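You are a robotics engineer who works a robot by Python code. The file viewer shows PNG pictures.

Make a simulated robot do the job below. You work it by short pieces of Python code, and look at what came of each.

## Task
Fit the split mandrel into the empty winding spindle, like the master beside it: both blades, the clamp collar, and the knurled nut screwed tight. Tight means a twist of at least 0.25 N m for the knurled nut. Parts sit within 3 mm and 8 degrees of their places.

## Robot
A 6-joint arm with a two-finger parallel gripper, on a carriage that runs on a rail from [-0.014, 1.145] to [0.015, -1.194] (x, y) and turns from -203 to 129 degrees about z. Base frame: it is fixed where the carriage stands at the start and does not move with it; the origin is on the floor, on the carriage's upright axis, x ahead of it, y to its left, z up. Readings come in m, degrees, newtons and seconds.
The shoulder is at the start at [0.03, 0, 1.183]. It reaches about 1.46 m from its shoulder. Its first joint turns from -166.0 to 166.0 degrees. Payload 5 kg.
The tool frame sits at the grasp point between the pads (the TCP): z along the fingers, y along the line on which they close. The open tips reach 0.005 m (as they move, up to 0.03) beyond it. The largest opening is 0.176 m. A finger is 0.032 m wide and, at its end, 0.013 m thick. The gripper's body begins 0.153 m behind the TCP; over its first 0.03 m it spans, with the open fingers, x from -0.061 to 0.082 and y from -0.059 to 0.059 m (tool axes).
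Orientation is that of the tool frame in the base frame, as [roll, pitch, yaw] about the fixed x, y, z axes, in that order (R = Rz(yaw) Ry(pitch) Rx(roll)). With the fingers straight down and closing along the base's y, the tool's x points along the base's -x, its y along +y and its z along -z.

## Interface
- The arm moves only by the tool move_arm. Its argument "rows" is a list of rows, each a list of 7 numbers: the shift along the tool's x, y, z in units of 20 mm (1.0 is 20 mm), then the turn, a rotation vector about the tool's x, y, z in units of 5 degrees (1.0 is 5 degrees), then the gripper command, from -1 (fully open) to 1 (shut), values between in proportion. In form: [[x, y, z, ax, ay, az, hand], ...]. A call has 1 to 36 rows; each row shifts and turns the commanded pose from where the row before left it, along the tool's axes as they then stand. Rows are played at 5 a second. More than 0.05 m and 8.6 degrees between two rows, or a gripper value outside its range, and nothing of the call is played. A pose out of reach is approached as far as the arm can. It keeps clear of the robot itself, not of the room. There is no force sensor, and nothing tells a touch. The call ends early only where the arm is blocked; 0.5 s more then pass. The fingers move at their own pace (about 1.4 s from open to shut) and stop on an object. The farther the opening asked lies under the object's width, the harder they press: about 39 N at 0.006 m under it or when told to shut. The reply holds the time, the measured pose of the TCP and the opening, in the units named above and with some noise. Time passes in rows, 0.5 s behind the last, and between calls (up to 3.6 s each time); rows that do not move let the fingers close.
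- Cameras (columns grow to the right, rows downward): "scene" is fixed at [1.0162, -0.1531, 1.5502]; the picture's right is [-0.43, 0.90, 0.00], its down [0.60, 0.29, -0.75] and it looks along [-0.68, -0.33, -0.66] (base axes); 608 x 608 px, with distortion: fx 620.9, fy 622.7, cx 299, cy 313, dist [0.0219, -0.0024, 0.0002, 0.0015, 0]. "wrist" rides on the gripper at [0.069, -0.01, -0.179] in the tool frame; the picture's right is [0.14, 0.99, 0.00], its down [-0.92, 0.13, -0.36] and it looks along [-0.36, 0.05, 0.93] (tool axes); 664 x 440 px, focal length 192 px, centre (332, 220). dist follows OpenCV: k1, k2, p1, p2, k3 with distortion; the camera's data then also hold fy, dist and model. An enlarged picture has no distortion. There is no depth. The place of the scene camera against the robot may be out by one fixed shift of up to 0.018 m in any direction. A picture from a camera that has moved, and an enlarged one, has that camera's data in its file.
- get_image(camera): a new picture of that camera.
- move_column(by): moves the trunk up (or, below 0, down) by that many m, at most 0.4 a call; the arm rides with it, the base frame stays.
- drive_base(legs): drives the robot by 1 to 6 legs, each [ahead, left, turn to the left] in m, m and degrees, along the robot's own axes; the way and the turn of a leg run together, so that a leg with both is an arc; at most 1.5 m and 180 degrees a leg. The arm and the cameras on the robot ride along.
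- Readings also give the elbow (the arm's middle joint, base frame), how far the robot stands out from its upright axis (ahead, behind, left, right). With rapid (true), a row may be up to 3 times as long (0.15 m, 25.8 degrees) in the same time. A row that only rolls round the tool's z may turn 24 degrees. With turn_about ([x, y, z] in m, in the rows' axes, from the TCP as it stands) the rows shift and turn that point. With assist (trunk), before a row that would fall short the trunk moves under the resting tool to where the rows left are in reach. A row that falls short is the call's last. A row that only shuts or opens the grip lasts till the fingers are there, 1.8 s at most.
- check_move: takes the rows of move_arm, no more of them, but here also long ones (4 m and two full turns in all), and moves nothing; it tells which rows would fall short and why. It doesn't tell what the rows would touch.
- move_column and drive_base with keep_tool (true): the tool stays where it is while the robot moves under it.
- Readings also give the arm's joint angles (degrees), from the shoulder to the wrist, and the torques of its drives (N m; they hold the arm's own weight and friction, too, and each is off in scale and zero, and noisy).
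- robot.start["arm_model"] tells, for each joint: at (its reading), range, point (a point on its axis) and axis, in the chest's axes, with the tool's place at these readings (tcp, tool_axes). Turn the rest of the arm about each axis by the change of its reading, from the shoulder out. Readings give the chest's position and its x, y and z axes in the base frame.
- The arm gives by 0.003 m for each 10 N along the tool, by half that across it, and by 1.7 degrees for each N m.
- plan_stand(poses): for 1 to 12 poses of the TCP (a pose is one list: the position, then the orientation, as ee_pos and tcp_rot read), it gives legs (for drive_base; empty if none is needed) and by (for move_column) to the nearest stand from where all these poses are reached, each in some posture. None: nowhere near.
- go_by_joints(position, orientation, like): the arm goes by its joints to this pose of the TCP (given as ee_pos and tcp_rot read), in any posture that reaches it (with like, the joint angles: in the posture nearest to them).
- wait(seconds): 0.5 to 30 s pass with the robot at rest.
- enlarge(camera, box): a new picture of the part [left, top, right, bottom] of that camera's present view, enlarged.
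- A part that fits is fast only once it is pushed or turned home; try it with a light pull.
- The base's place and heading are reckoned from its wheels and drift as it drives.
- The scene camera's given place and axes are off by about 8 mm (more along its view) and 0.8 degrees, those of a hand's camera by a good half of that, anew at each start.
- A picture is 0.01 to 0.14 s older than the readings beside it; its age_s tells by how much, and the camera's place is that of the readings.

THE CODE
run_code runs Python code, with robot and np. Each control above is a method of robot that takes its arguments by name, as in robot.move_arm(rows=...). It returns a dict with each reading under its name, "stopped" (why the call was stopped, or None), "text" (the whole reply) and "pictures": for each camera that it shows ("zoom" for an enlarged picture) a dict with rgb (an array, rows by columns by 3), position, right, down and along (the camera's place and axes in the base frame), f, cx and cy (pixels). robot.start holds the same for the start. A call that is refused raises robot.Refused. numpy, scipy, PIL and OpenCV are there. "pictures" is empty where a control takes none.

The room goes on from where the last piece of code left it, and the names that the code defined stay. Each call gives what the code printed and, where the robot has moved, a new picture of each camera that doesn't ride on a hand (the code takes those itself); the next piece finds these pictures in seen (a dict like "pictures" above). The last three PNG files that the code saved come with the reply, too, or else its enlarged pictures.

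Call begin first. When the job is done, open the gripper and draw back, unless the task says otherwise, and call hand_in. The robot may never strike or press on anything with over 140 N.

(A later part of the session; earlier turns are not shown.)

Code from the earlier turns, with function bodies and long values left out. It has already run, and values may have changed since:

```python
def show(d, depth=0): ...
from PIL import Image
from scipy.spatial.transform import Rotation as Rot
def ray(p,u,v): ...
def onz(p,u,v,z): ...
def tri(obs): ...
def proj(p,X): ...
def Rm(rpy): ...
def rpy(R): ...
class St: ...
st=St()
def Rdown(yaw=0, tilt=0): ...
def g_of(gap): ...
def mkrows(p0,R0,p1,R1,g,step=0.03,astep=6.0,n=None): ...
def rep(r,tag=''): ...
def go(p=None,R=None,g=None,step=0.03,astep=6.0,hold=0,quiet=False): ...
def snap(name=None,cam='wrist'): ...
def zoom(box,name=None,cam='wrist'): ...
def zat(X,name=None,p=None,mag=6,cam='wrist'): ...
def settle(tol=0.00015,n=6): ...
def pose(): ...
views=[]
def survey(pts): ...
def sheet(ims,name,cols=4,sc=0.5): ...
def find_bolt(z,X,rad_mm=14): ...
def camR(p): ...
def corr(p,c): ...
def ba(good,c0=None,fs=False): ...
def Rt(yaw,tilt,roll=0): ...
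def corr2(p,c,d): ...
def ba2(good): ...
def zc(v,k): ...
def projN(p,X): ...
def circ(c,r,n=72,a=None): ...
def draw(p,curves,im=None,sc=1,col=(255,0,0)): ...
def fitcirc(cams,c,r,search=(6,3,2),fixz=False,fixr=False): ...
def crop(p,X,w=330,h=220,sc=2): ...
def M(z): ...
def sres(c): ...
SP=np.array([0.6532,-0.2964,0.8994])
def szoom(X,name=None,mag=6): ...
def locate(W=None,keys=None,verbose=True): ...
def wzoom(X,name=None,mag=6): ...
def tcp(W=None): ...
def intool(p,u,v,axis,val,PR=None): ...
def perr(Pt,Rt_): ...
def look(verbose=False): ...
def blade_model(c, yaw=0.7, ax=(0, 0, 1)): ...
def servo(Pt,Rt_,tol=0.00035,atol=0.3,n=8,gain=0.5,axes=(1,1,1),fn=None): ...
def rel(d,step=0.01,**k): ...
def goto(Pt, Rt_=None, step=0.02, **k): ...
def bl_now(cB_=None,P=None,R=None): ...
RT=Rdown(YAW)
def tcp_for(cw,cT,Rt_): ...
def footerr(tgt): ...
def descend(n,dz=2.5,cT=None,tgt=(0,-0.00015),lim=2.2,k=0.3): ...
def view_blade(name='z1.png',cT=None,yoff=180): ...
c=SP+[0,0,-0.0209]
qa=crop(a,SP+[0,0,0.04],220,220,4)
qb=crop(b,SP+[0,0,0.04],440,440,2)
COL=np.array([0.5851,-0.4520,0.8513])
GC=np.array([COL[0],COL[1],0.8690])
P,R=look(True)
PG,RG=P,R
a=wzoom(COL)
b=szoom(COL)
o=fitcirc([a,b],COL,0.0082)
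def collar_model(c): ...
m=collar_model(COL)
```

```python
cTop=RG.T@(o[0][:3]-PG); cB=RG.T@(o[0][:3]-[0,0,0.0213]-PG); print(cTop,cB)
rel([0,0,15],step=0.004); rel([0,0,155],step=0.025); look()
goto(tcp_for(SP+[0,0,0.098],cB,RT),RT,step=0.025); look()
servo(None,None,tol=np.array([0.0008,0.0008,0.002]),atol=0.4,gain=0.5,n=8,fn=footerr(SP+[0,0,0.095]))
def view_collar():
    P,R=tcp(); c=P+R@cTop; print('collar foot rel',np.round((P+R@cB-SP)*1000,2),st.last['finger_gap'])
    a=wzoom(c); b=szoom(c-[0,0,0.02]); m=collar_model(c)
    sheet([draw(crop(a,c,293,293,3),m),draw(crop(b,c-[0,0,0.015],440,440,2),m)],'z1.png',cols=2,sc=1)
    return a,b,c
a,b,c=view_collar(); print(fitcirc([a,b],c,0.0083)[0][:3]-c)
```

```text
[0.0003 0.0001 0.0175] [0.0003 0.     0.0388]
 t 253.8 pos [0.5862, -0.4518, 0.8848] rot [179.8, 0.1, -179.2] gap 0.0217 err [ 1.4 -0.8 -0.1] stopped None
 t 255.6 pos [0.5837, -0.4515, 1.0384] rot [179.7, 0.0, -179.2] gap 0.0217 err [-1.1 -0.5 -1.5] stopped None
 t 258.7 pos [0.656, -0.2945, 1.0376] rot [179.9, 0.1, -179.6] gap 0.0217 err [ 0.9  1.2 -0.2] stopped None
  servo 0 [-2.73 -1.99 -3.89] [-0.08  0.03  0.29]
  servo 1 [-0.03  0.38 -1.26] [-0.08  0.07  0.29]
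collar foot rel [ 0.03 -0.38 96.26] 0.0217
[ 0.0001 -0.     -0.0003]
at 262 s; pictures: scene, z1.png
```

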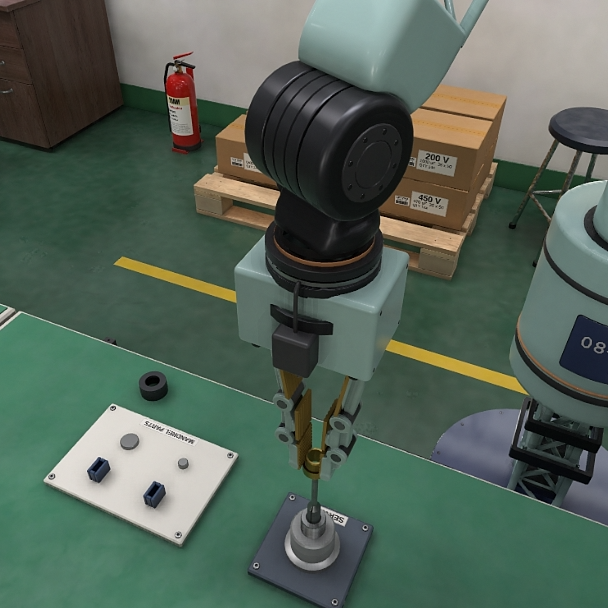

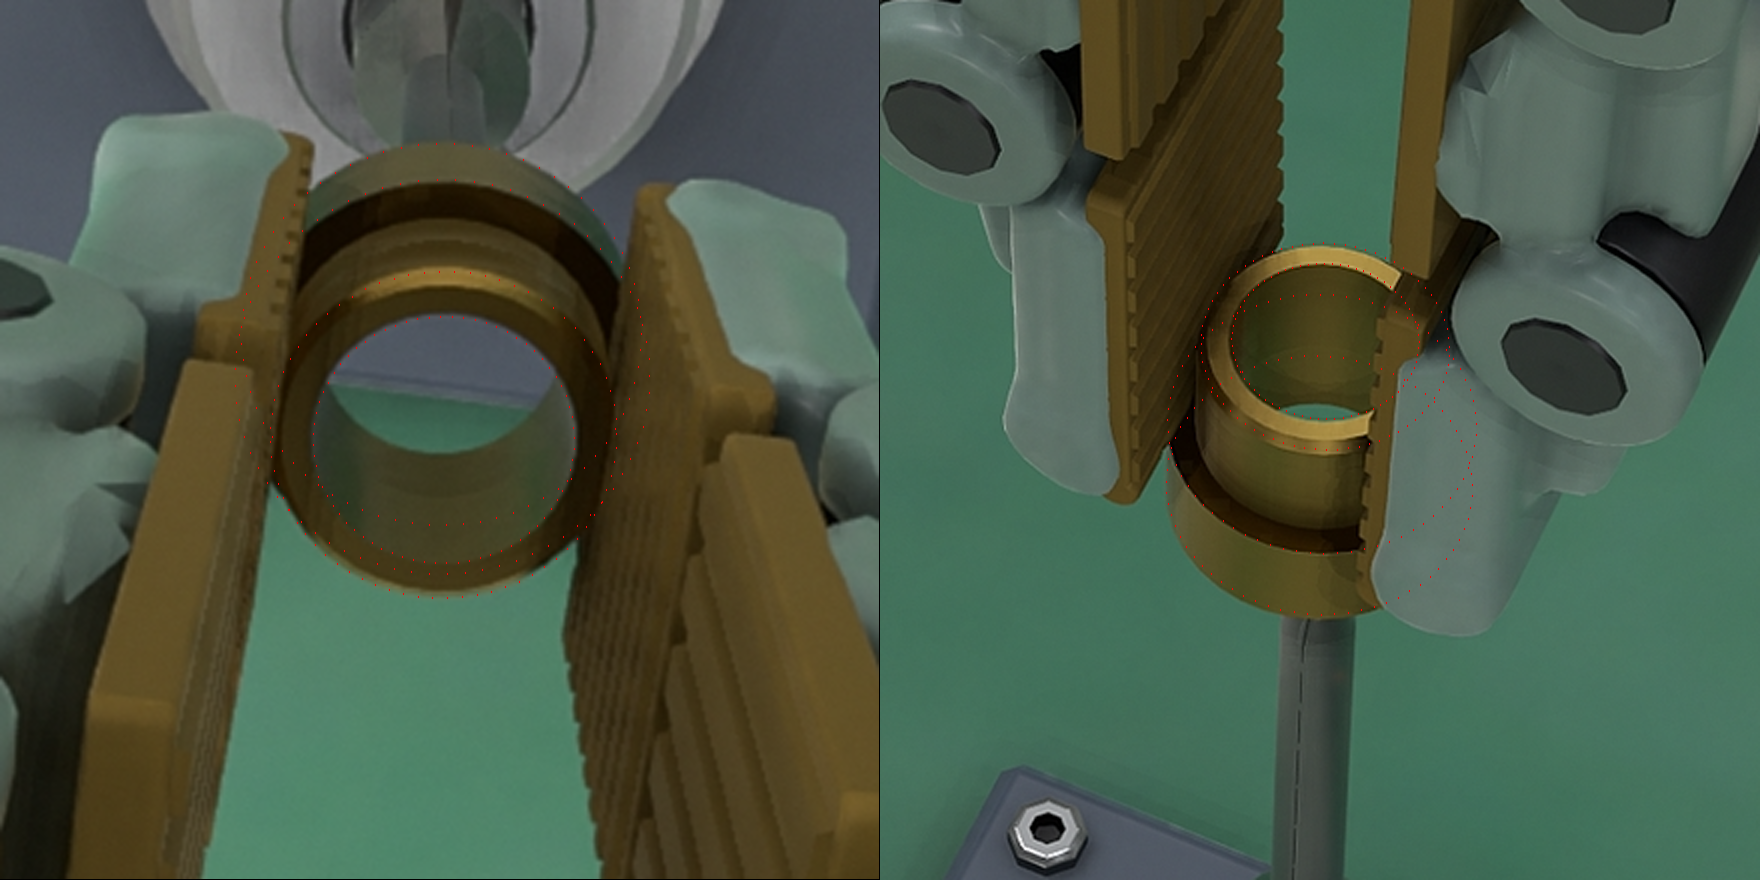

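```python
goto(tcp_for(SP+[0,0,0.06],cB,RT),tcp()[1],step=0.005); look(); print((tcp()[0]+tcp()[1]@cB-SP)*1000)
goto(tcp_for(SP+[0,0,0.027],cB,RT),tcp()[1],step=0.005)
servo(None,None,tol=np.array([0.0004,0.0004,0.0012]),atol=0.4,gain=0.4,n=12,fn=footerr(SP+[0,0,0.0265]))
descend(4,2.5,tgt=(0,0),k=0.2)
a,b,c=view_collar()
```

```text
t 264.4 pos [0.6532, -0.2966, 0.9981] rot [179.8, 0.1, -179.6] gap 0.0217 err [ 0.2  0.3 -0.3] stopped None
[-0.4521  0.6835 58.8599]
 t 267.2 pos [0.6541, -0.2968, 0.9654] rot [179.8, 0.1, -179.6] gap 0.0217 err [ 0.6  0.7 -1.1] stopped None
  servo 0 [ 0.13  0.14 -0.54] [-0.09  0.05  0.3 ]
0 foot [ 0.8   0.27 24.47] lag -0.07 tilt [-0.06 -0.08] tq [-0.11, -57.35, -2.26, -9.27, 0.06, -0.07, 0.25] 0.0217
1 foot [-0.13 -0.13 22.3 ] lag 0.25 tilt [-0.06 -0.08] tq [3.59, -58.58, -0.82, -9.1, -0.12, -0.23, 0.07] 0.0217
2 foot [ 0.37 -1.08 18.8 ] lag -0.74 tilt [-0.08 -0.07] tq [0.78, -57.38, -1.71, -8.18, -0.09, -0.19, 0.36] 0.0217
3 foot [-0.04 -0.26 16.28] lag -0.77 tilt [-0.09 -0.08] tq [1.81, -58.72, -2.51, -9.36, -0.4, -0.16, 0.28] 0.0217
collar foot rel [-0.04 -0.26 16.28] 0.0217
at 275 s; pictures: scene, z1.png
```

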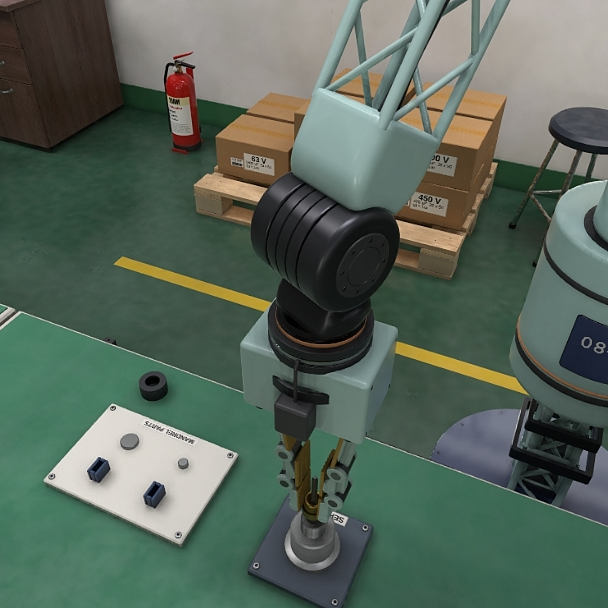

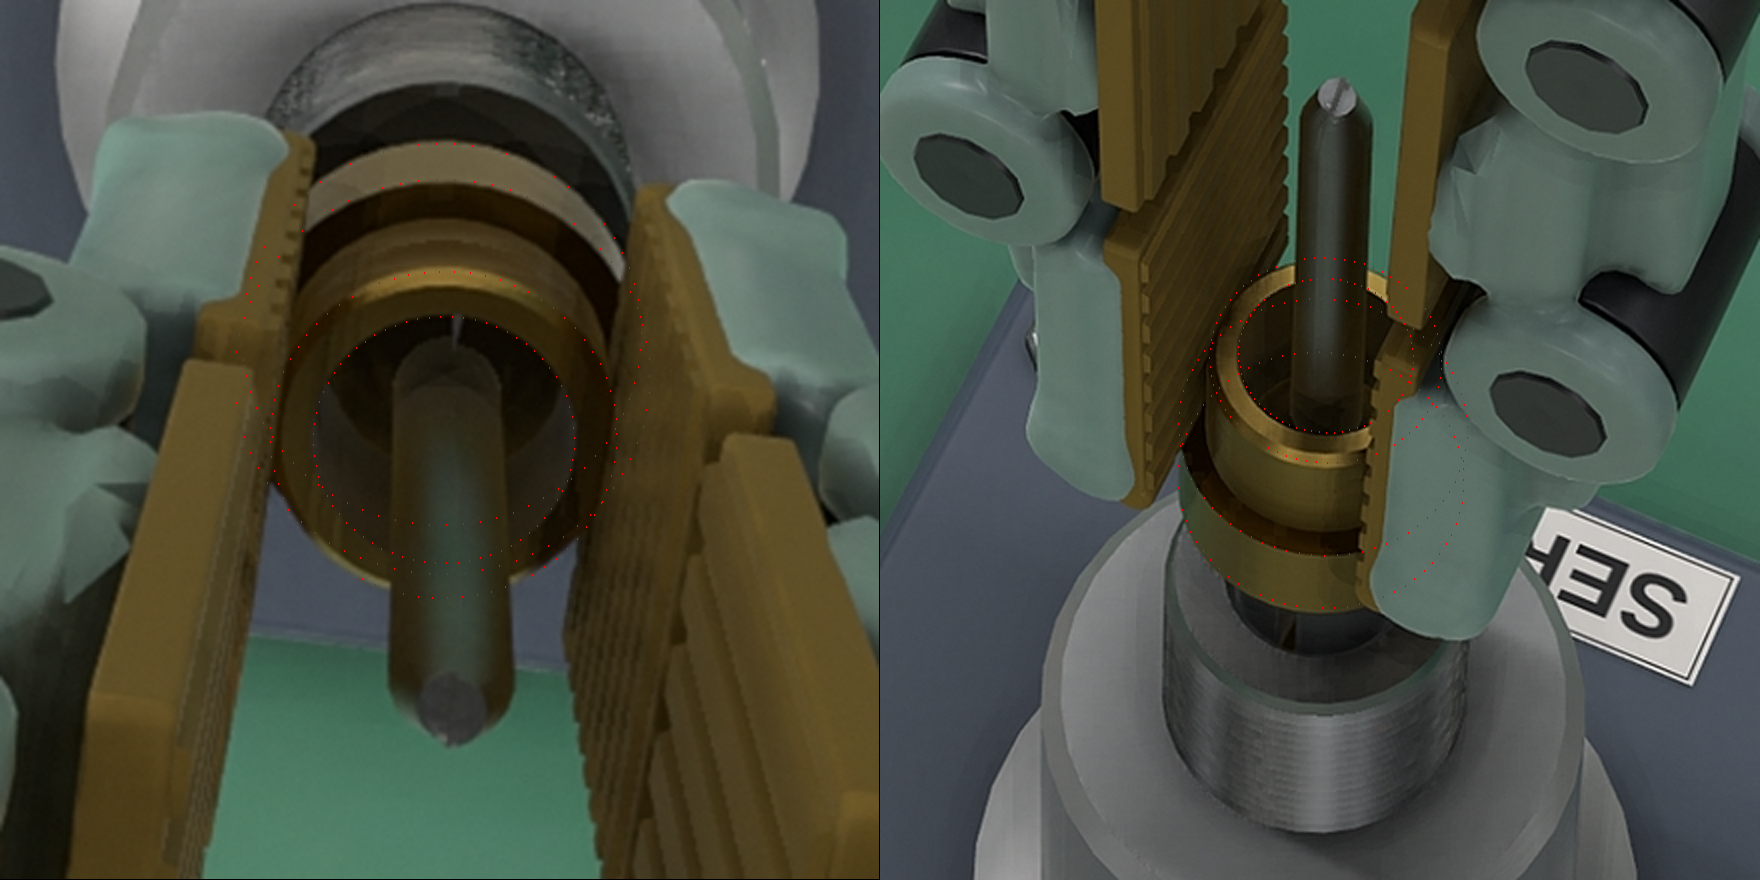

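```python
descend(5,2.8,tgt=(0,0),k=0.15,lim=2.0)
descend(4,1.5,tgt=(0,0),k=0.0,lim=1.9)
a,b,c=view_collar()
```

```text
0 foot [ 0.13 -0.34 13.86] lag 0.38 tilt [-0.06 -0.08] tq [1.08, -59.75, -0.75, -7.78, -0.22, -0.07, 0.15] 0.0217
1 foot [ 0.03 -0.33 11.25] lag 0.58 tilt [-0.08 -0.08] tq [2.22, -58.74, -1.69, -9.52, -0.09, -0.32, 0.38] 0.0217
2 foot [ 0.15 -0.38  8.75] lag 0.87 tilt [-0.05 -0.08] tq [3.2, -56.61, -1.75, -7.74, -0.29, -0.15, 0.3] 0.0217
3 foot [ 0.17 -0.45  5.67] lag 0.59 tilt [-0.04 -0.08] tq [1.86, -58.52, -1.3, -9.85, -0.13, -0.28, 0.66] 0.0217
4 foot [ 0.15 -0.47  3.06] lag 0.78 tilt [-0.05 -0.08] tq [1.77, -59.25, -0.57, -9.07, -0.18, -0.01, 0.19] 0.0217
0 foot [ 0.13 -0.49  1.92] lag 0.36 tilt [-0.05 -0.09] tq [2.3, -58.0, -1.78, -7.53, -0.11, -0.29, 0.18] 0.0217
1 foot [ 0.12 -0.49  1.06] lag 1.0 tilt [-0.09 -0.11] tq [2.02, -56.58, -3.11, -7.69, -0.25, -0.05, 0.55] 0.0217
2 foot [ 0.11 -0.48  1.03] lag 2.47 tilt [-0.12 -0.16] tq [3.17, -54.99, -2.36, -6.96, -0.18, -0.18, 0.44] 0.0217
lagging
collar foot rel [ 0.11 -0.48  1.03] 0.0217
at 289 s; pictures: scene, z1.png
```

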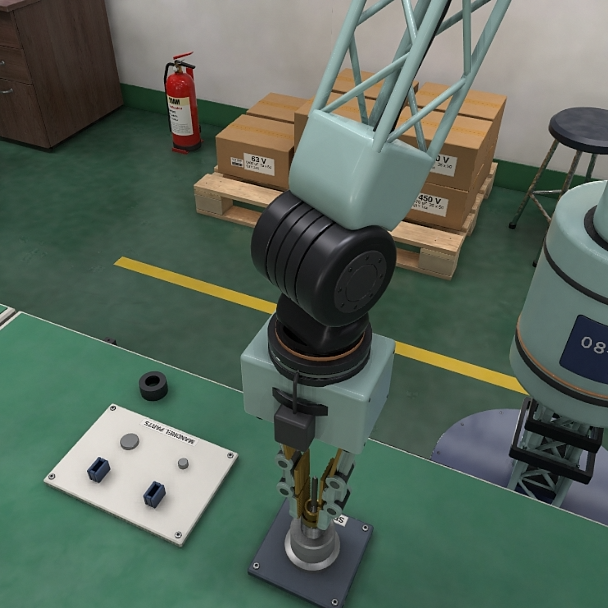

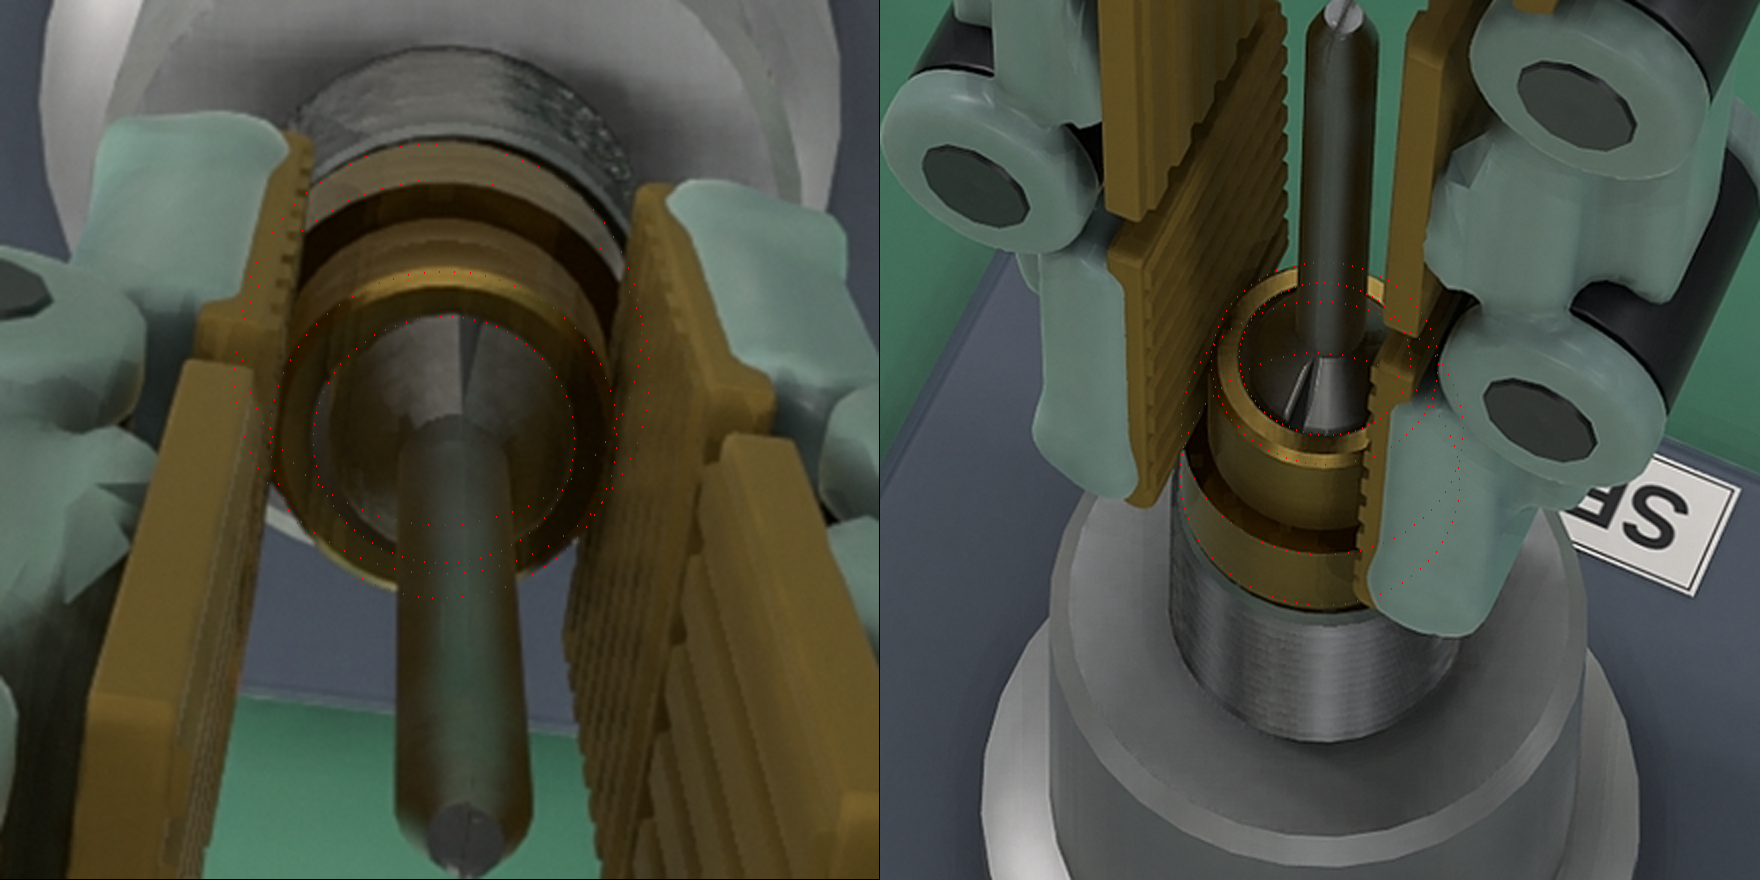

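```python
rel([0,0,1.5],quiet=True); go(g=g_of(0.026),hold=3); go(g=g_of(0.05),hold=2)
rel([0,0,90],step=0.012); P,R=look(True)
c=SP+[0,0,0.022]
a=wzoom(c); b=szoom(c); am=wzoom(M(0.92))
print('service collar top',fitcirc([a,b],c,0.0103,search=(3,2)))
m=collar_model(c)
sheet([draw(crop(a,c,293,293,3),m),draw(crop(b,c,440,440,2),m)],'z1.png',cols=2,sc=1)
cms=[zc(views[i],'master') for i in (0,6,7)]+[am]
print('master collar top',fitcirc(cms,M(0.9212),0.0103,search=(3,2)))
print('master nut top',fitcirc(cms,M(0.9135),0.021,search=(3,2)))
Image.fromarray(draw(crop(am,M(0.92),330,220,3),[circ(M(0.9214),0.0103),circ(M(0.9135),0.021)])).save('z2.png')
```

```text
t 291.0 pos [0.6541, -0.2965, 0.9386] rot [179.9, 0.1, -179.2] gap 0.0265 err [ 0.9  0.5 -0.9] stopped None
 t 292.2 pos [0.6545, -0.2963, 0.9387] rot [179.9, 0.1, -179.2] gap 0.0495 err [ 1.3  0.7 -0.8] stopped None
 t 294.2 pos [0.653, -0.298, 1.029] rot [-180.0, 0.2, -179.2] gap 0.0495 err [-0.2 -1.  -0.5] stopped None
locate ['s0', 's1', 'p0', 'p1', 'p2', 'm0', 'm1'] [0.03 0.1  0.11 0.14 0.07 0.07 0.01] [ 0.0891  0.224  -0.7156] [ 0.0314 -0.0028  0.0096]
service collar top (array([ 0.6534, -0.2969,  0.9214,  0.0102]), np.float64(0.18587845961670268), 120)
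master collar top (array([ 0.7507, -0.0744,  0.9216,  0.0103]), np.float64(0.28609123994959507), 219)
master nut top (array([ 0.7507, -0.0745,  0.9144,  0.021 ]), np.float64(0.19097466974036675), 241)
at 295 s; pictures: scene, z1.png, z2.png
```

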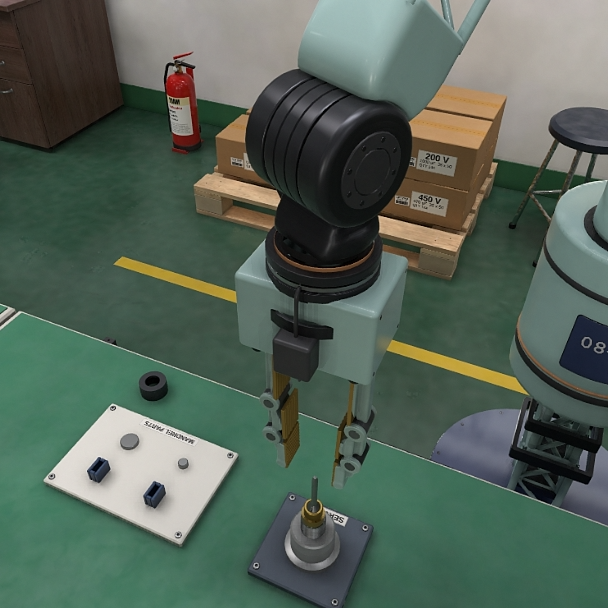

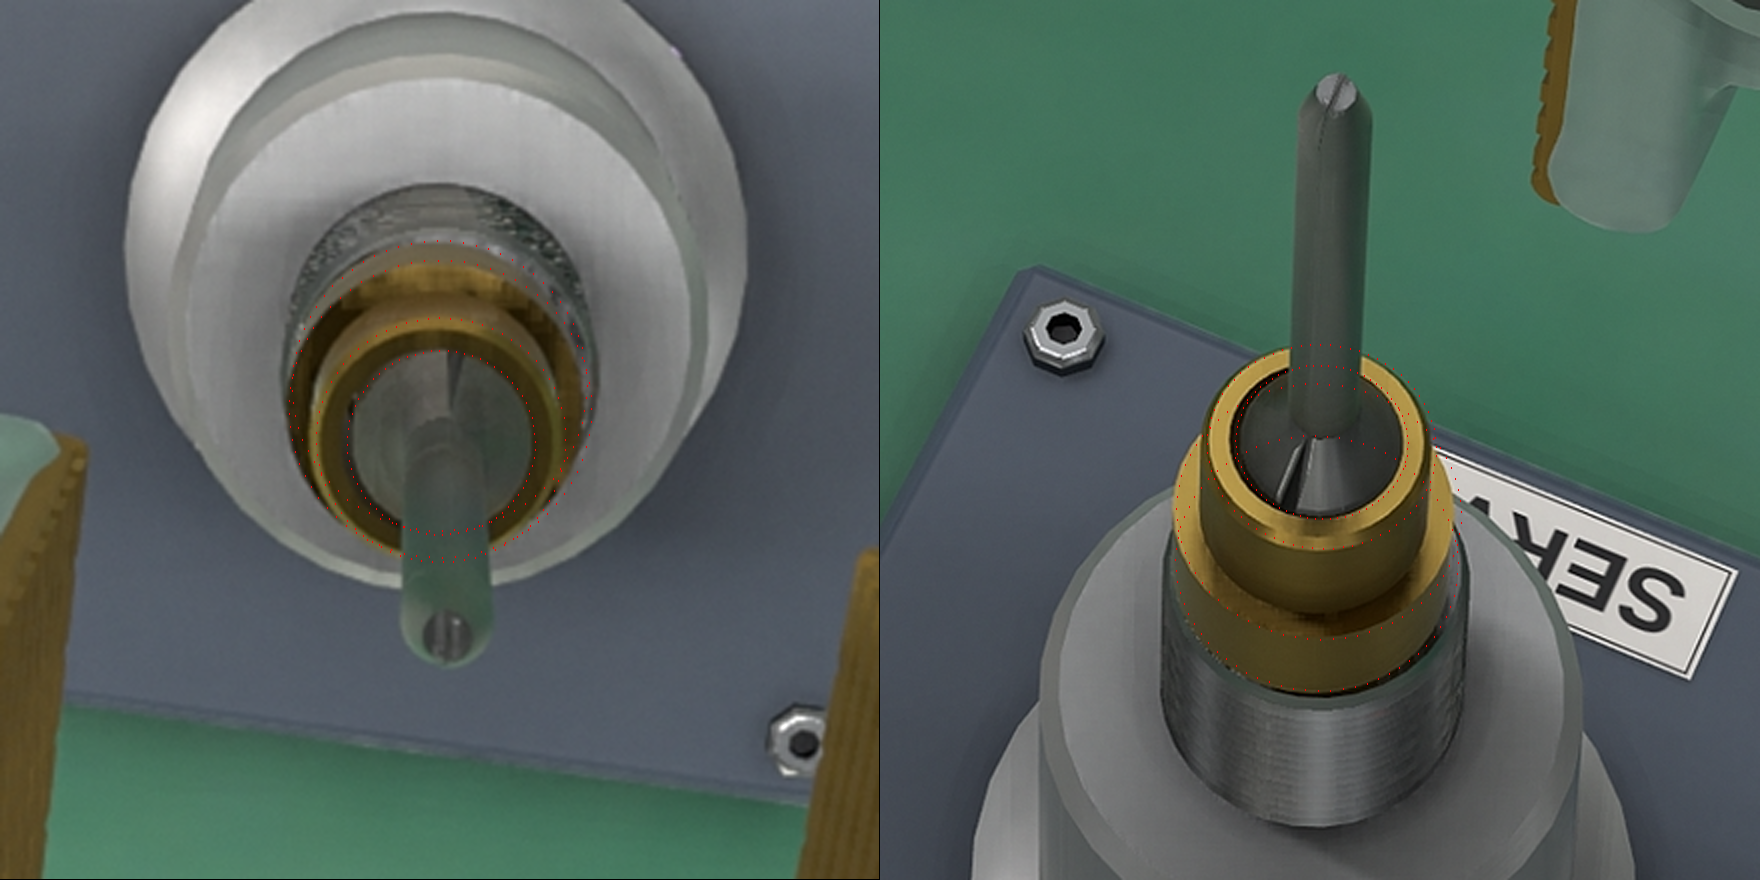

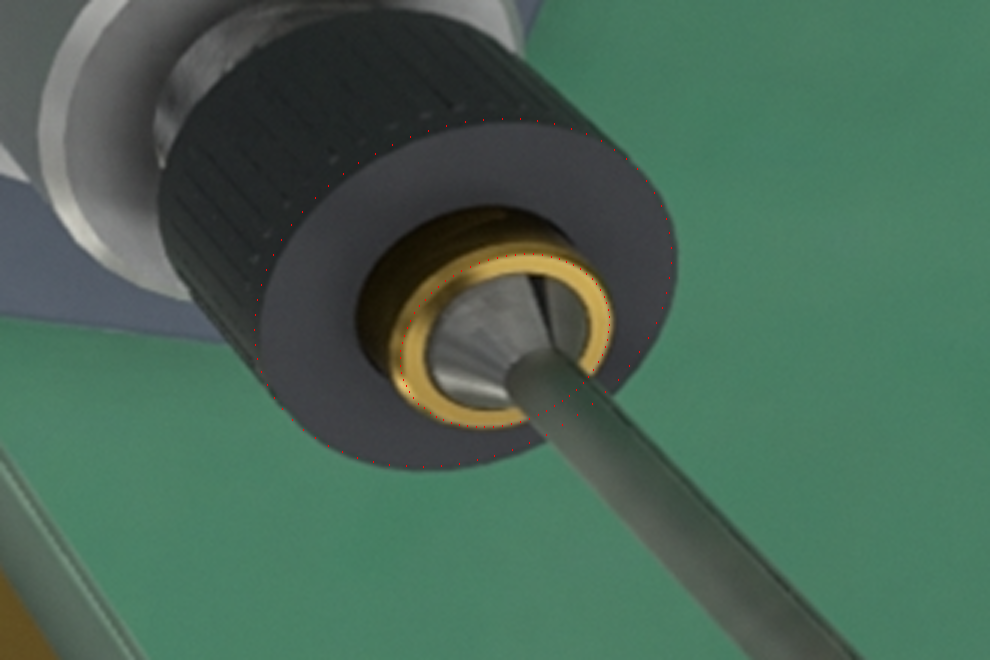

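```python
NUT=np.array([0.5188,-0.6302,0.8423])
goto([0.60,-0.45,1.03],RT,g=g_of(0.07),step=0.03); look(); goto([NUT[0],NUT[1],0.90],RT,step=0.025); P,R=look(True)
a=wzoom(NUT,mag=5); b=szoom(NUT); o=fitcirc([a,b],NUT,0.021); print(o,fitcirc([a,b],NUT,0.0114))
for h in (0.021,0.023): 
    pass
sheet([draw(a,[circ(NUT,0.021),circ(NUT-[0,0,0.023],0.021)]),draw(b,[circ(NUT,0.021),circ(NUT-[0,0,0.023],0.021)])],'z1.png',cols=2,sc=1)
```

```text
t 296.8 pos [0.6007, -0.4504, 1.0298] rot [179.6, 0.3, -179.3] gap 0.0705 err [ 0.2 -0.5 -0.9] stopped None
 t 300.3 pos [0.5212, -0.6306, 0.9023] rot [179.9, -0.1, -179.3] gap 0.0705 err [ 1.3 -1.4  1.7] stopped None
locate ['s0', 's1', 'p0'] [0.2  0.14 0.06] [ 0.6344 -0.1659 -0.4243] [ 0.0329 -0.0175 -0.002 ]
(array([ 0.5189, -0.6301,  0.8424,  0.021 ]), np.float64(0.24395541674795923), 118) (array([ 0.5189, -0.6301,  0.8425,  0.0114]), np.float64(0.23321292108205288), 137)
at 301 s; pictures: scene, z1.png
```

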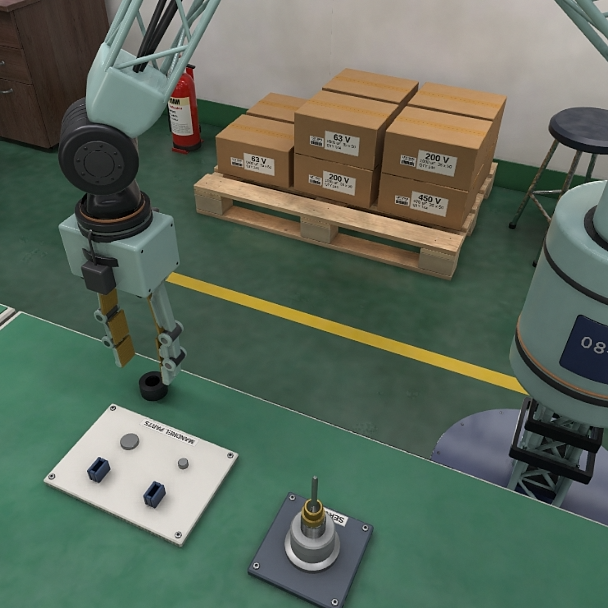

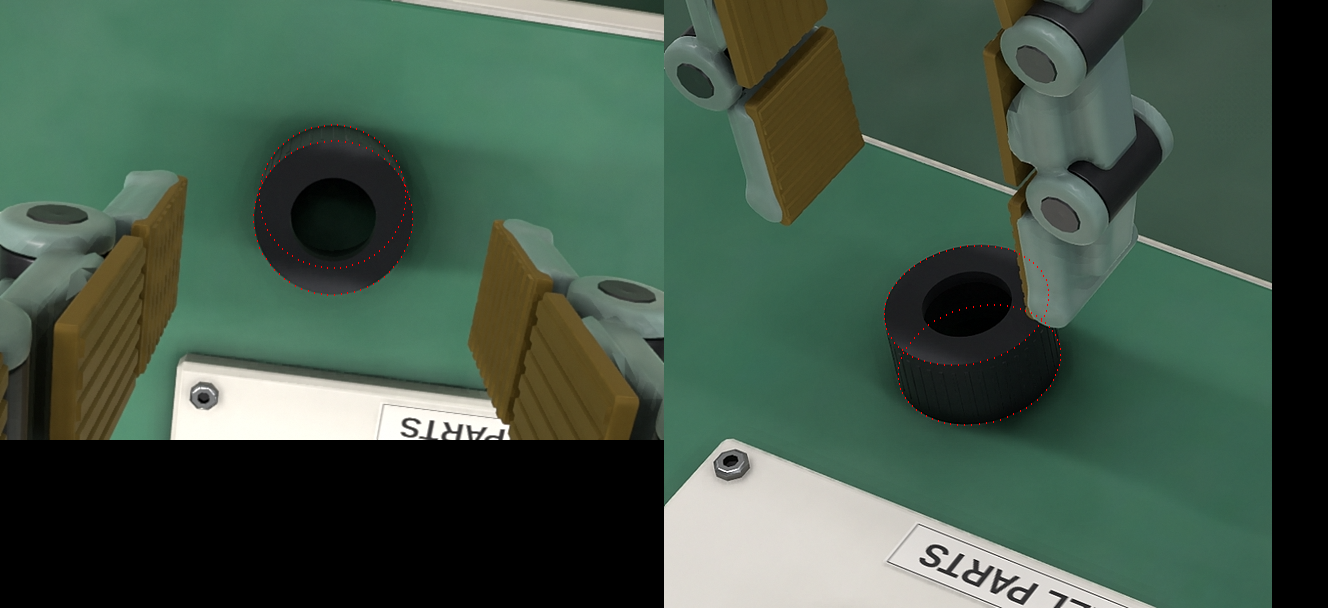

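```python
NUT=np.array([0.5189,-0.6301,0.8424])
GN=np.array([NUT[0],NUT[1],0.8535])
goto(GN+[0,0,0.006],RT,step=0.008); look(); goto(GN,RT,step=0.003)
P,R=servo(GN,RT,tol=np.array([0.0003,0.0006,0.0008]),atol=0.25,gain=0.4,n=14)
go(g=g_of(0.048),hold=2); go(g=g_of(0.043),hold=2); go(g=g_of(0.039),hold=3); go(g=g_of(0.030),hold=3)
P,R=look(True); print(P,rpy(R),st.last['finger_gap']); PG,RG=P,R
a=wzoom(NUT); b=szoom(NUT); o=fitcirc([a,b],NUT,0.0114); print(o,fitcirc([a,b],NUT,0.021))
def nut_model(c): return [circ(c,0.0114),circ(c,0.021),circ(c-[0,0,0.023],0.021)]
m=nut_model(NUT)
sheet([draw(a,m),draw(b,m)],'z1.png',cols=2,sc=1)
```

```text
t 302.8 pos [0.5193, -0.6311, 0.8601] rot [179.9, -0.2, -179.5] gap 0.0705 err [ 1.8 -2.   0.5] stopped None
 t 304.6 pos [0.5186, -0.6289, 0.8535] rot [179.8, 0.3, -179.4] gap 0.0705 err [ 0.7 -0.7  0.5] stopped None
  servo 0 [ 0.83 -0.43  0.01] [-0.07  0.18  0.06]
  servo 5 [ 0.27 -0.12  0.36] [-0.08  0.22  0.07]
 t 314.2 pos [0.5188, -0.6285, 0.8529] rot [179.8, 0.0, -179.2] gap 0.0483 err [ 0.3  0.2 -0.2] stopped None
 t 315.2 pos [0.5187, -0.6284, 0.8529] rot [179.8, -0.1, -179.2] gap 0.0423 err [ 0.2  0.3 -0.2] stopped None
 t 316.2 pos [0.5187, -0.6283, 0.8529] rot [179.7, -0.1, -179.2] gap 0.0411 err [ 0.2  0.4 -0.2] stopped None
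 t 317.4 pos [0.5187, -0.6283, 0.8529] rot [179.7, -0.1, -179.2] gap 0.0411 err [ 0.2  0.4 -0.2] stopped None
locate ['s0'] [0.] [-0.048   0.0436  0.0263] [0.004  0.0014 0.0049]
[ 0.519  -0.629   0.8525] [ 179.7814   -0.0523 -179.3401] 0.0411
(array([ 0.519 , -0.629 ,  0.8431,  0.0116]), np.float64(0.3747938444628226), 86) (array([ 0.5189, -0.6293,  0.8427,  0.0211]), np.float64(0.3482856315847275), 91)
at 318 s; pictures: scene, z1.png
```

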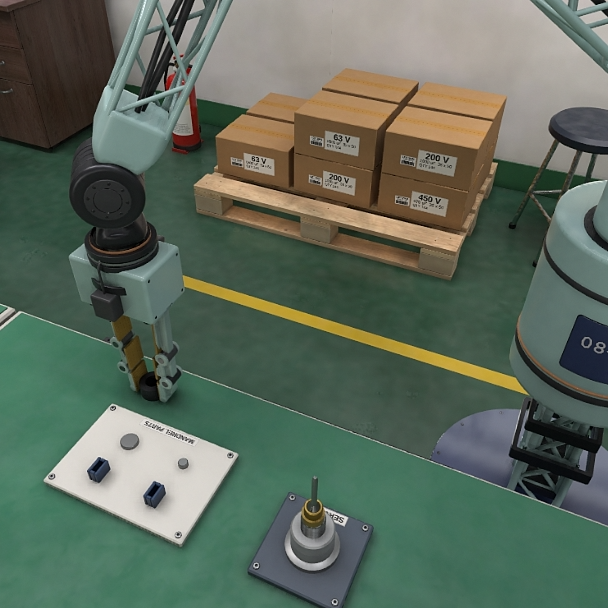

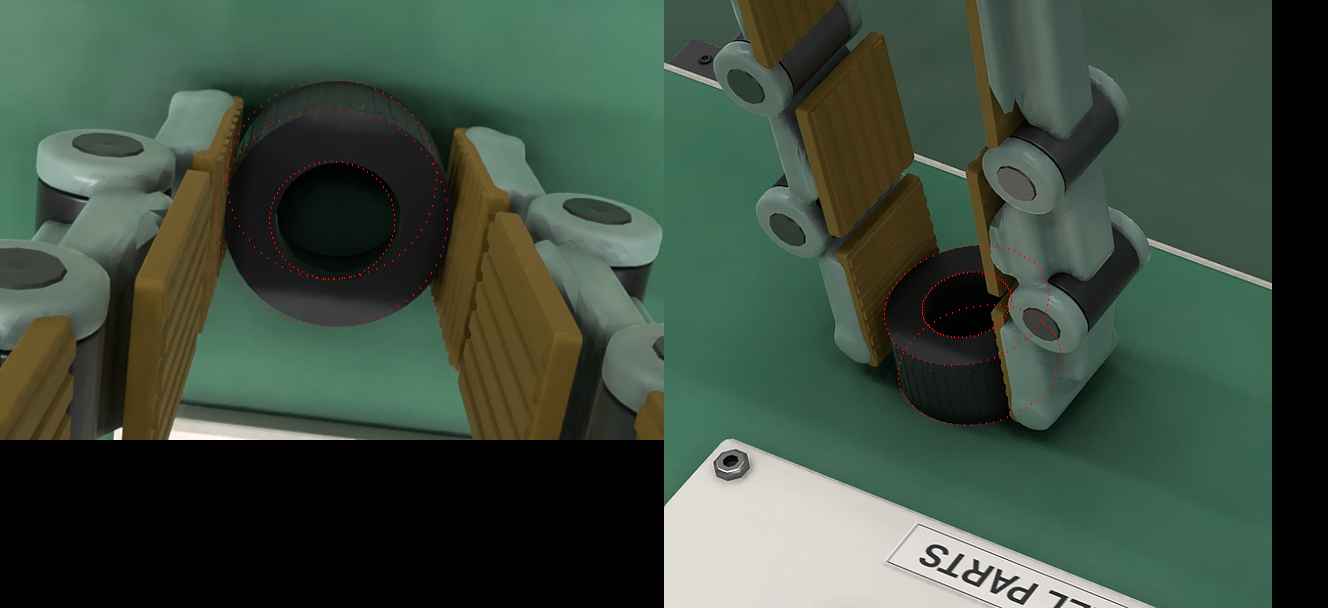

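```python
cTop=RG.T@(np.array([0.519,-0.629,0.8427])-PG); print(cTop)
rel([0,0,15],step=0.004); rel([0,0,165],step=0.025); look()
cB=cTop+[0,0,0.023]
goto(tcp_for(SP+[0,0,0.102],cB,RT),RT,step=0.025); P,R=look(True)
c=P+R@cTop; a=wzoom(c); b=szoom(c)
o1=fitcirc([a,b],c,0.0114,fixr=True); o2=fitcirc([a,b],c,0.021,fixr=True); print(R.T@(o1[0][:3]-P),o1[1:],R.T@(o2[0][:3]-P),o2[1:])
m=nut_model(o2[0][:3]); sheet([draw(a,m),draw(b,m)],'z1.png',cols=2,sc=1); print(st.last['text'])
```

```text
[ 0.     -0.      0.0098]
 t 319.5 pos [0.5187, -0.6283, 0.867] rot [179.8, -0.1, -179.2] gap 0.0411 err [ 0.2  0.4 -1.1] stopped None
 t 321.4 pos [0.5201, -0.6279, 1.0329] rot [179.7, -0.1, -179.2] gap 0.0411 err [ 1.6  0.8 -0.2] stopped None
 t 325.8 pos [0.6526, -0.2964, 1.0327] rot [-179.5, -0.3, -179.5] gap 0.0411 err [ 0.  -0.3 -1.6] stopped None
locate ['s0', 's1', 'p0', 'p1', 'p2', 'm0', 'm1'] [0.06 0.06 0.08 0.07 0.13 0.16 0.12] [0.1603 0.3449 0.4241] [ 0.0381 -0.014  -0.0212]
[-0.0002  0.      0.0112] (np.float64(0.5084921479206436), 98) [-0.0003  0.0001  0.011 ] (np.float64(0.2798884250533671), 116)
time_s: 326.8
ee_pos: [0.6526, -0.2966, 1.0323]
tcp_rot: [-179.8, -0.1, -179.4]
finger_gap: 0.0411
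joint angles: [25.3, 31.0, 0.0, 112.4, -0.5, 36.7, -25.5]
joint torques: [2.3, -54.14, -1.15, -12.02, -0.23, -0.45, 0.56]
elbow: [0.3655, -0.159, 1.7159]
trunk travel left (down, up): [-0.15, 0.2]
robot x, y, heading: [0.0011, -0.0026, 0.1]
stands out: [0.724, 0.247, 1.377, 1.426]
chest position: [0.0001, -0.0012, 1.1831]
chest axes: [[1.0, 0.0, 0.0], [0.0, 1.0, 0.0], [0.0, 0.0, 1.0]]
at 327 s; pictures: scene, z1.png
```

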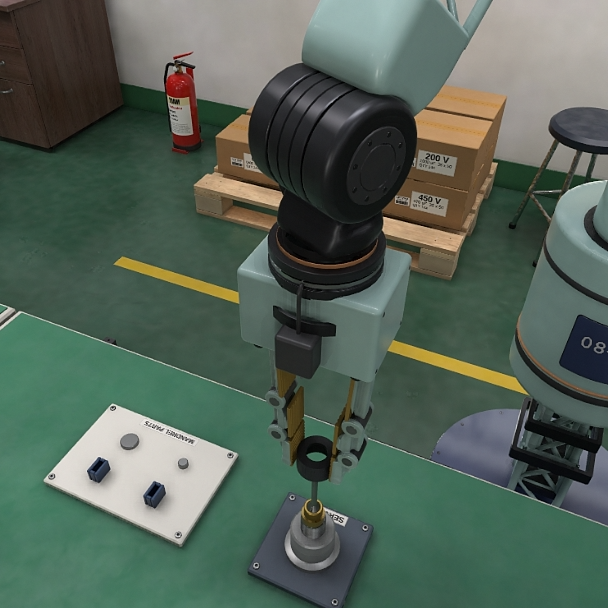

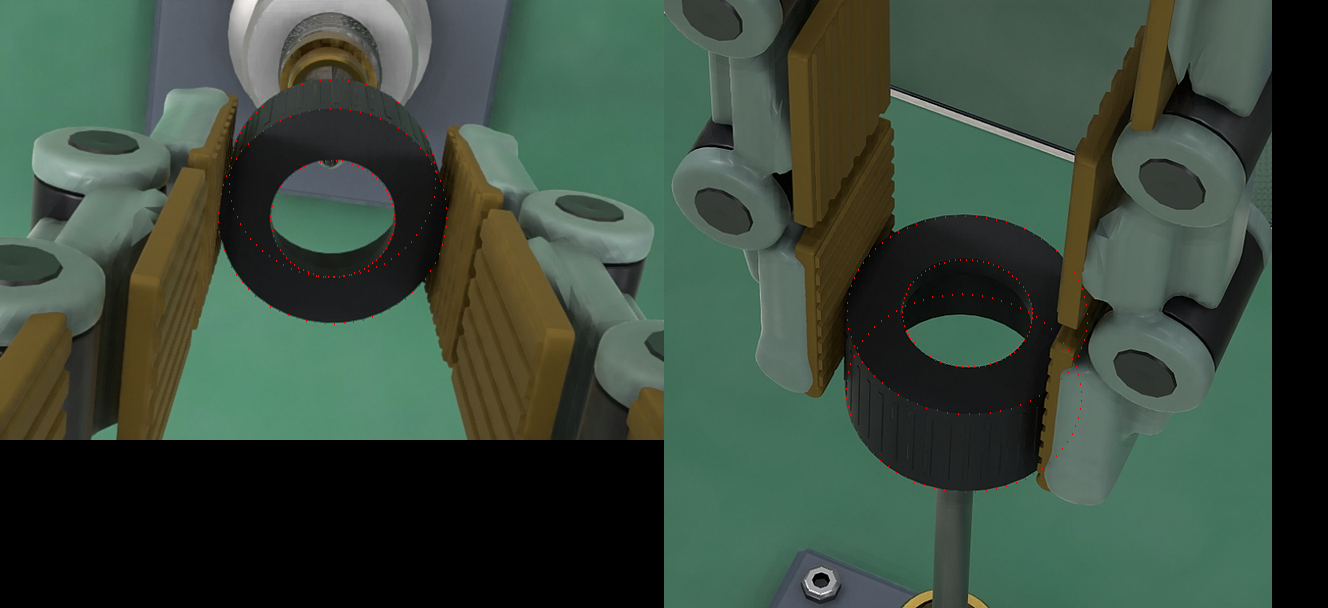

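```python
cTop=np.array([-0.00025,0.00005,0.011]); cB=cTop+[0,0,0.023]
def twist(deg,dz=0,step=8.0,dxy=(0,0),hold=0):
    # deg>0: clockwise seen from above, about the vertical
    n=int(np.ceil(abs(deg)/step)); rows=[]; p=st.p.copy(); R=st.R.copy()
    for i in range(n):
        p1=p+np.array([dxy[0],dxy[1],dz])/1000/n; R1=Rot.from_euler('z',-deg/n,degrees=True).as_matrix()@R
        rows+=mkrows(p,R,p1,R1,st.g,n=1); p,R=p1,R1
    rows+=[[0,0,0,0,0,0,st.g]]*hold
    for i in range(0,len(rows),36):
        r=robot.move_arm(rows=rows[i:i+36])
        if r['stopped']:
            print('STOPPED',r['text']); st.p=np.array(r['ee_pos']); st.R=Rm(r['tcp_rot']); st.last=r; return r
    st.p,st.R,st.last=p,R,r
    return r
def tq(n=4):
    t=[]
    for i in range(n):
        r=robot.wait(seconds=0.5); t.append(r['joint torques'])
    st.last=r; return np.mean(t,0)
def yawof(R): return (rpy(R)[2])%360-180
def yawlag():
    return np.degrees(Rot.from_matrix(tcp()[1]@st.R.T).as_rotvec()[2])
twist(-142); print('ccw',tq(6),st.last['joint angles']); look(True); print(yawlag())
twist(5); print('cw',tq(6),st.last['joint angles']); P,R=look(True); print(yawlag(),(P+R@cB-SP)*1000,np.degrees(-R[:2,2]))
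RT=Rdown(yawof(R))
goto(tcp_for(SP+[0,0,0.09],cB,RT),RT,step=0.006); look(); print((tcp()[0]+tcp()[1]@cB-SP)*1000)
goto(tcp_for(SP+[0,0,0.028],cB,RT),tcp()[1],step=0.006)
servo(None,None,tol=np.array([0.0006,0.0006,0.0015]),atol=0.3,gain=0.4,n=10,fn=footerr(SP+[0.0001,-0.0002,0.027]))
def view_nut():
    P,R=tcp(); c=P+R@cTop; print('nut foot rel',np.round((P+R@cB-SP)*1000,2),'top z',round(c[2],4),st.last['finger_gap'])
    a=wzoom(c); b=szoom(c-[0,0,0.01]); m=nut_model(c)
    sheet([draw(crop(a,c,440,400,2),m),draw(crop(b,c-[0,0,0.01],440,440,2),m)],'z1.png',cols=2,sc=1)
    return a,b,c
a,b,c=view_nut()
```

```text
ccw [  1.8083 -55.81    -1.1517 -11.875   -0.1083  -0.2167   0.33  ] [25.2, 31.1, 0.0, 112.1, -0.6, 37.0, -167.6]
locate ['s0', 's2', 's3', 'p0', 'p1', 'p2', 'm0', 'm1', 'm2'] [0.08 0.21 0.08 0.14 0.1  0.26 0.11 0.11 0.16] [ 0.6012  0.1416 -1.2457] [-0.0455 -0.0417 -0.1259]
0.18349451304624587
cw [  1.9    -55.2033  -1.495  -12.0217  -0.1967  -0.2617   0.2917] [25.2, 31.1, 0.0, 112.1, -0.5, 37.1, -162.6]
locate ['s0', 's1', 's2', 's3', 'p0', 'p1', 'p2', 'm0', 'm1', 'm2'] [0.06 0.06 0.15 0.09 0.11 0.19 0.17 0.14 0.06 0.06] [-0.4303 -1.0393 -0.154 ] [ 0.0339 -0.0338 -0.0405]
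0.15328217302116373 [ -0.13     1.0837 100.4429] [0.378  0.1492]
 t 340.2 pos [0.6527, -0.296, 1.0234] rot [-179.9, 0.0, -42.2] gap 0.0411 err [ 0.2  1.3 -0.4] stopped None
[-0.563   0.5366 89.8707]
 t 343.9 pos [0.6545, -0.2975, 0.9619] rot [-179.9, 0.0, -42.2] gap 0.0411 err [ 1.4  0.3 -0. ] stopped None
  servo 0 [-0.4   0.85  0.  ] [-0.06  0.02 -0.  ]
  servo 2 [ 0.02  0.   -0.6 ] [-0.07  0.   -0.  ]
nut foot rel [ 0.08 -0.2  27.6 ] top z 0.95 0.0411
at 348 s; pictures: scene, z1.png
```

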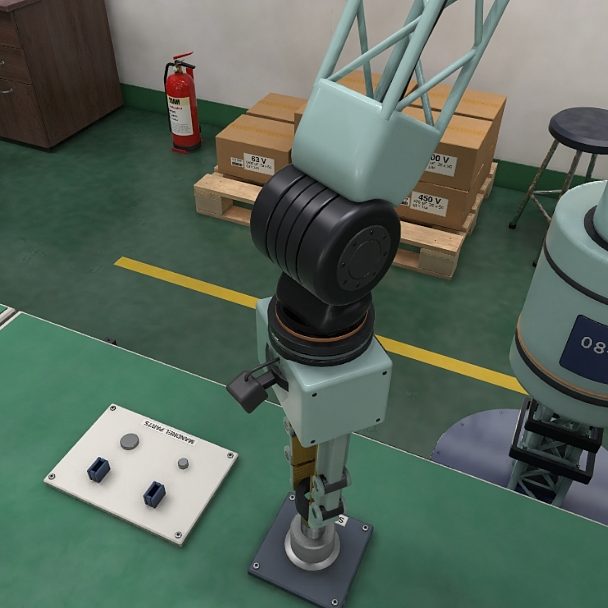

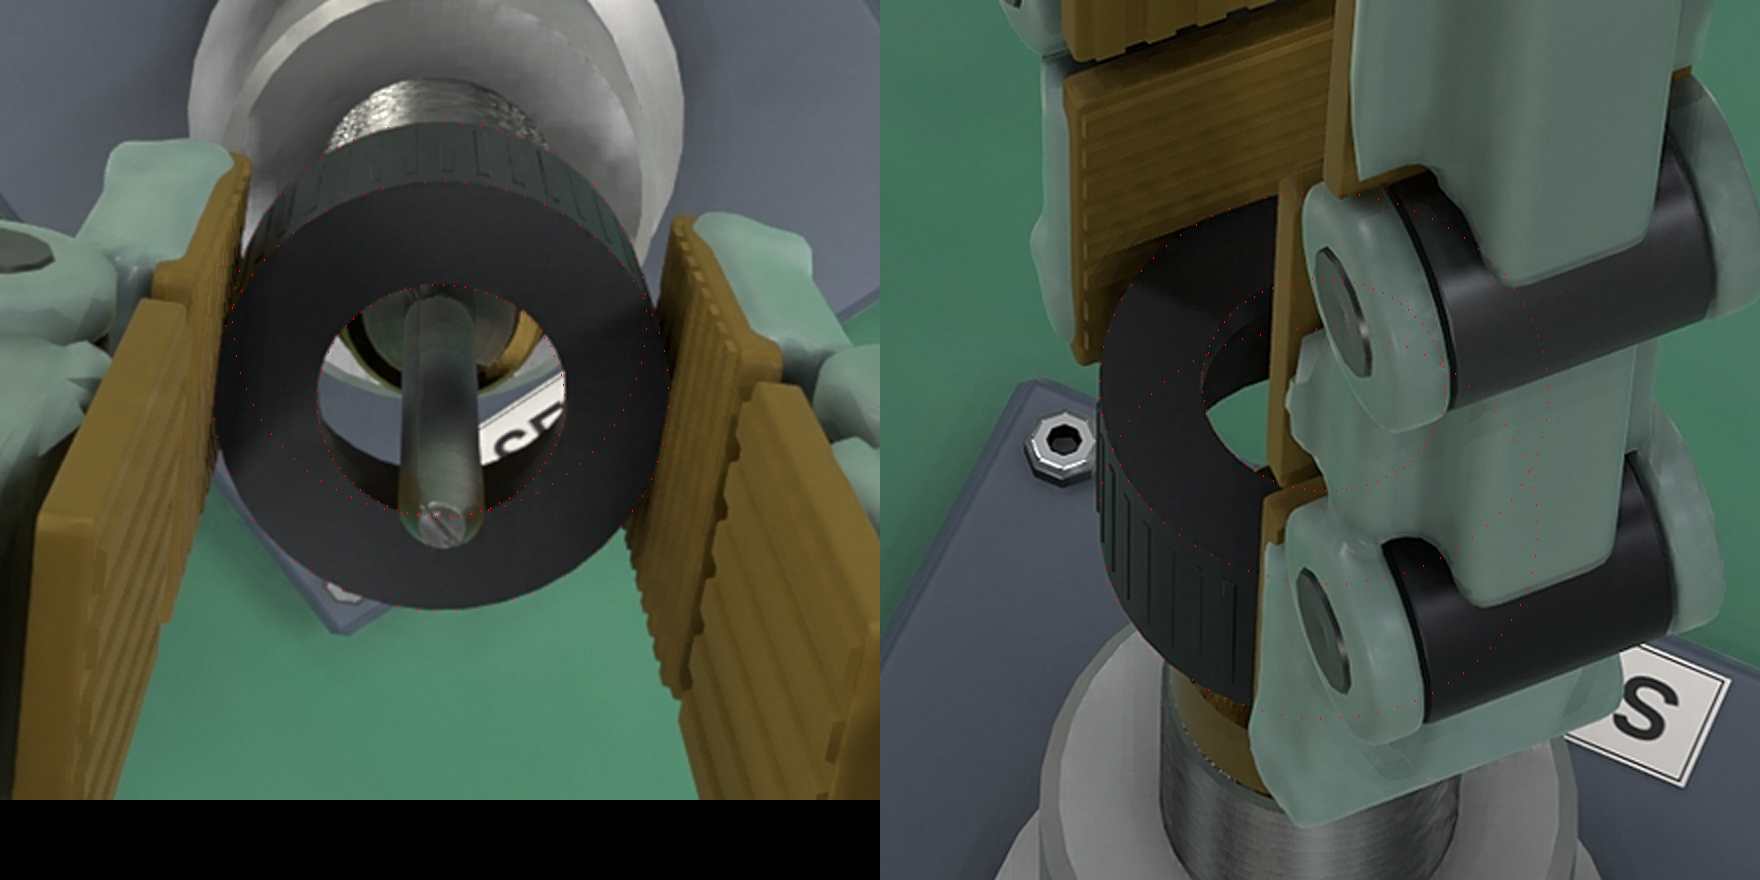

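```python
descend(6,3.0,tgt=(0.0001,-0.0002),k=0.25,lim=2.2)
descend(10,1.8,tgt=(0.0001,-0.0002),k=0.2,lim=2.0)
a,b,c=view_nut()
```

```text
0 foot [ 0.18 -0.3  25.  ] lag 0.4 tilt [-0.03 -0.06] tq [1.79, -58.98, -1.91, -8.63, -0.24, -0.08, 0.2] 0.0411
1 foot [ 0.35 -0.41 22.92] lag 1.32 tilt [-0.03 -0.06] tq [2.43, -58.4, -2.23, -8.48, -0.16, -0.2, 0.22] 0.0411
2 foot [ 0.56 -0.55 19.19] lag 0.6 tilt [-0.   -0.07] tq [0.07, -58.55, -1.6, -10.63, -0.2, -0.34, 0.33] 0.0411
3 foot [ 0.65 -0.65 16.4 ] lag 0.8 tilt [-0.   -0.07] tq [2.67, -59.41, -1.15, -9.86, -0.13, -0.21, 0.44] 0.0411
4 foot [ 0.16  0.12 13.12] lag 0.53 tilt [-0.04 -0.06] tq [0.67, -58.54, -1.89, -8.72, -0.02, -0.36, 0.43] 0.0411
5 foot [0.04 0.17 9.77] lag 0.17 tilt [-0.02 -0.06] tq [1.3, -58.96, -0.76, -8.83, -0.31, -0.44, 0.41] 0.0411
0 foot [-0.04  0.14  8.2 ] lag 0.23 tilt [-0.05 -0.05] tq [3.23, -58.94, -0.92, -8.02, -0.14, -0.08, 0.45] 0.0411
1 foot [-0.02  0.08  5.86] lag -0.31 tilt [-0.03 -0.06] tq [1.6, -59.56, 0.5, -8.28, -0.27, -0.16, 0.38] 0.0411
2 foot [0.01 0.05 4.47] lag 0.09 tilt [-0.02 -0.06] tq [1.7, -59.56, -1.67, -8.94, 0.09, -0.18, 0.46] 0.0411
3 foot [0.03 0.02 2.14] lag -0.43 tilt [-0.03 -0.06] tq [2.57, -59.65, -0.76, -8.73, -0.16, -0.21, 0.13] 0.0411
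4 foot [ 0.22 -0.43 -0.12] lag -0.89 tilt [-0.06 -0.05] tq [2.35, -59.5, -1.56, -9.18, -0.21, -0.01, 0.22] 0.0411
5 foot [ 0.04 -0.12 -2.03] lag -1.0 tilt [ 0.01 -0.02] tq [3.95, -60.16, -2.32, -9.9, -0.34, -0.55, 0.25] 0.0411
6 foot [ 0.07 -0.11 -2.02] lag 0.81 tilt [0.04 0.01] tq [2.02, -56.38, -2.05, -8.89, -0.03, -0.56, 0.32] 0.0411
7 foot [ 0.04 -0.11 -2.03] lag 2.6 tilt [0.03 0.04] tq [2.84, -54.4, -1.53, -8.32, -0.02, -0.59, 0.23] 0.0411
lagging
nut foot rel [ 0.04 -0.11 -2.03] top z 0.9204 0.0411
at 372 s; pictures: scene, z1.png
```

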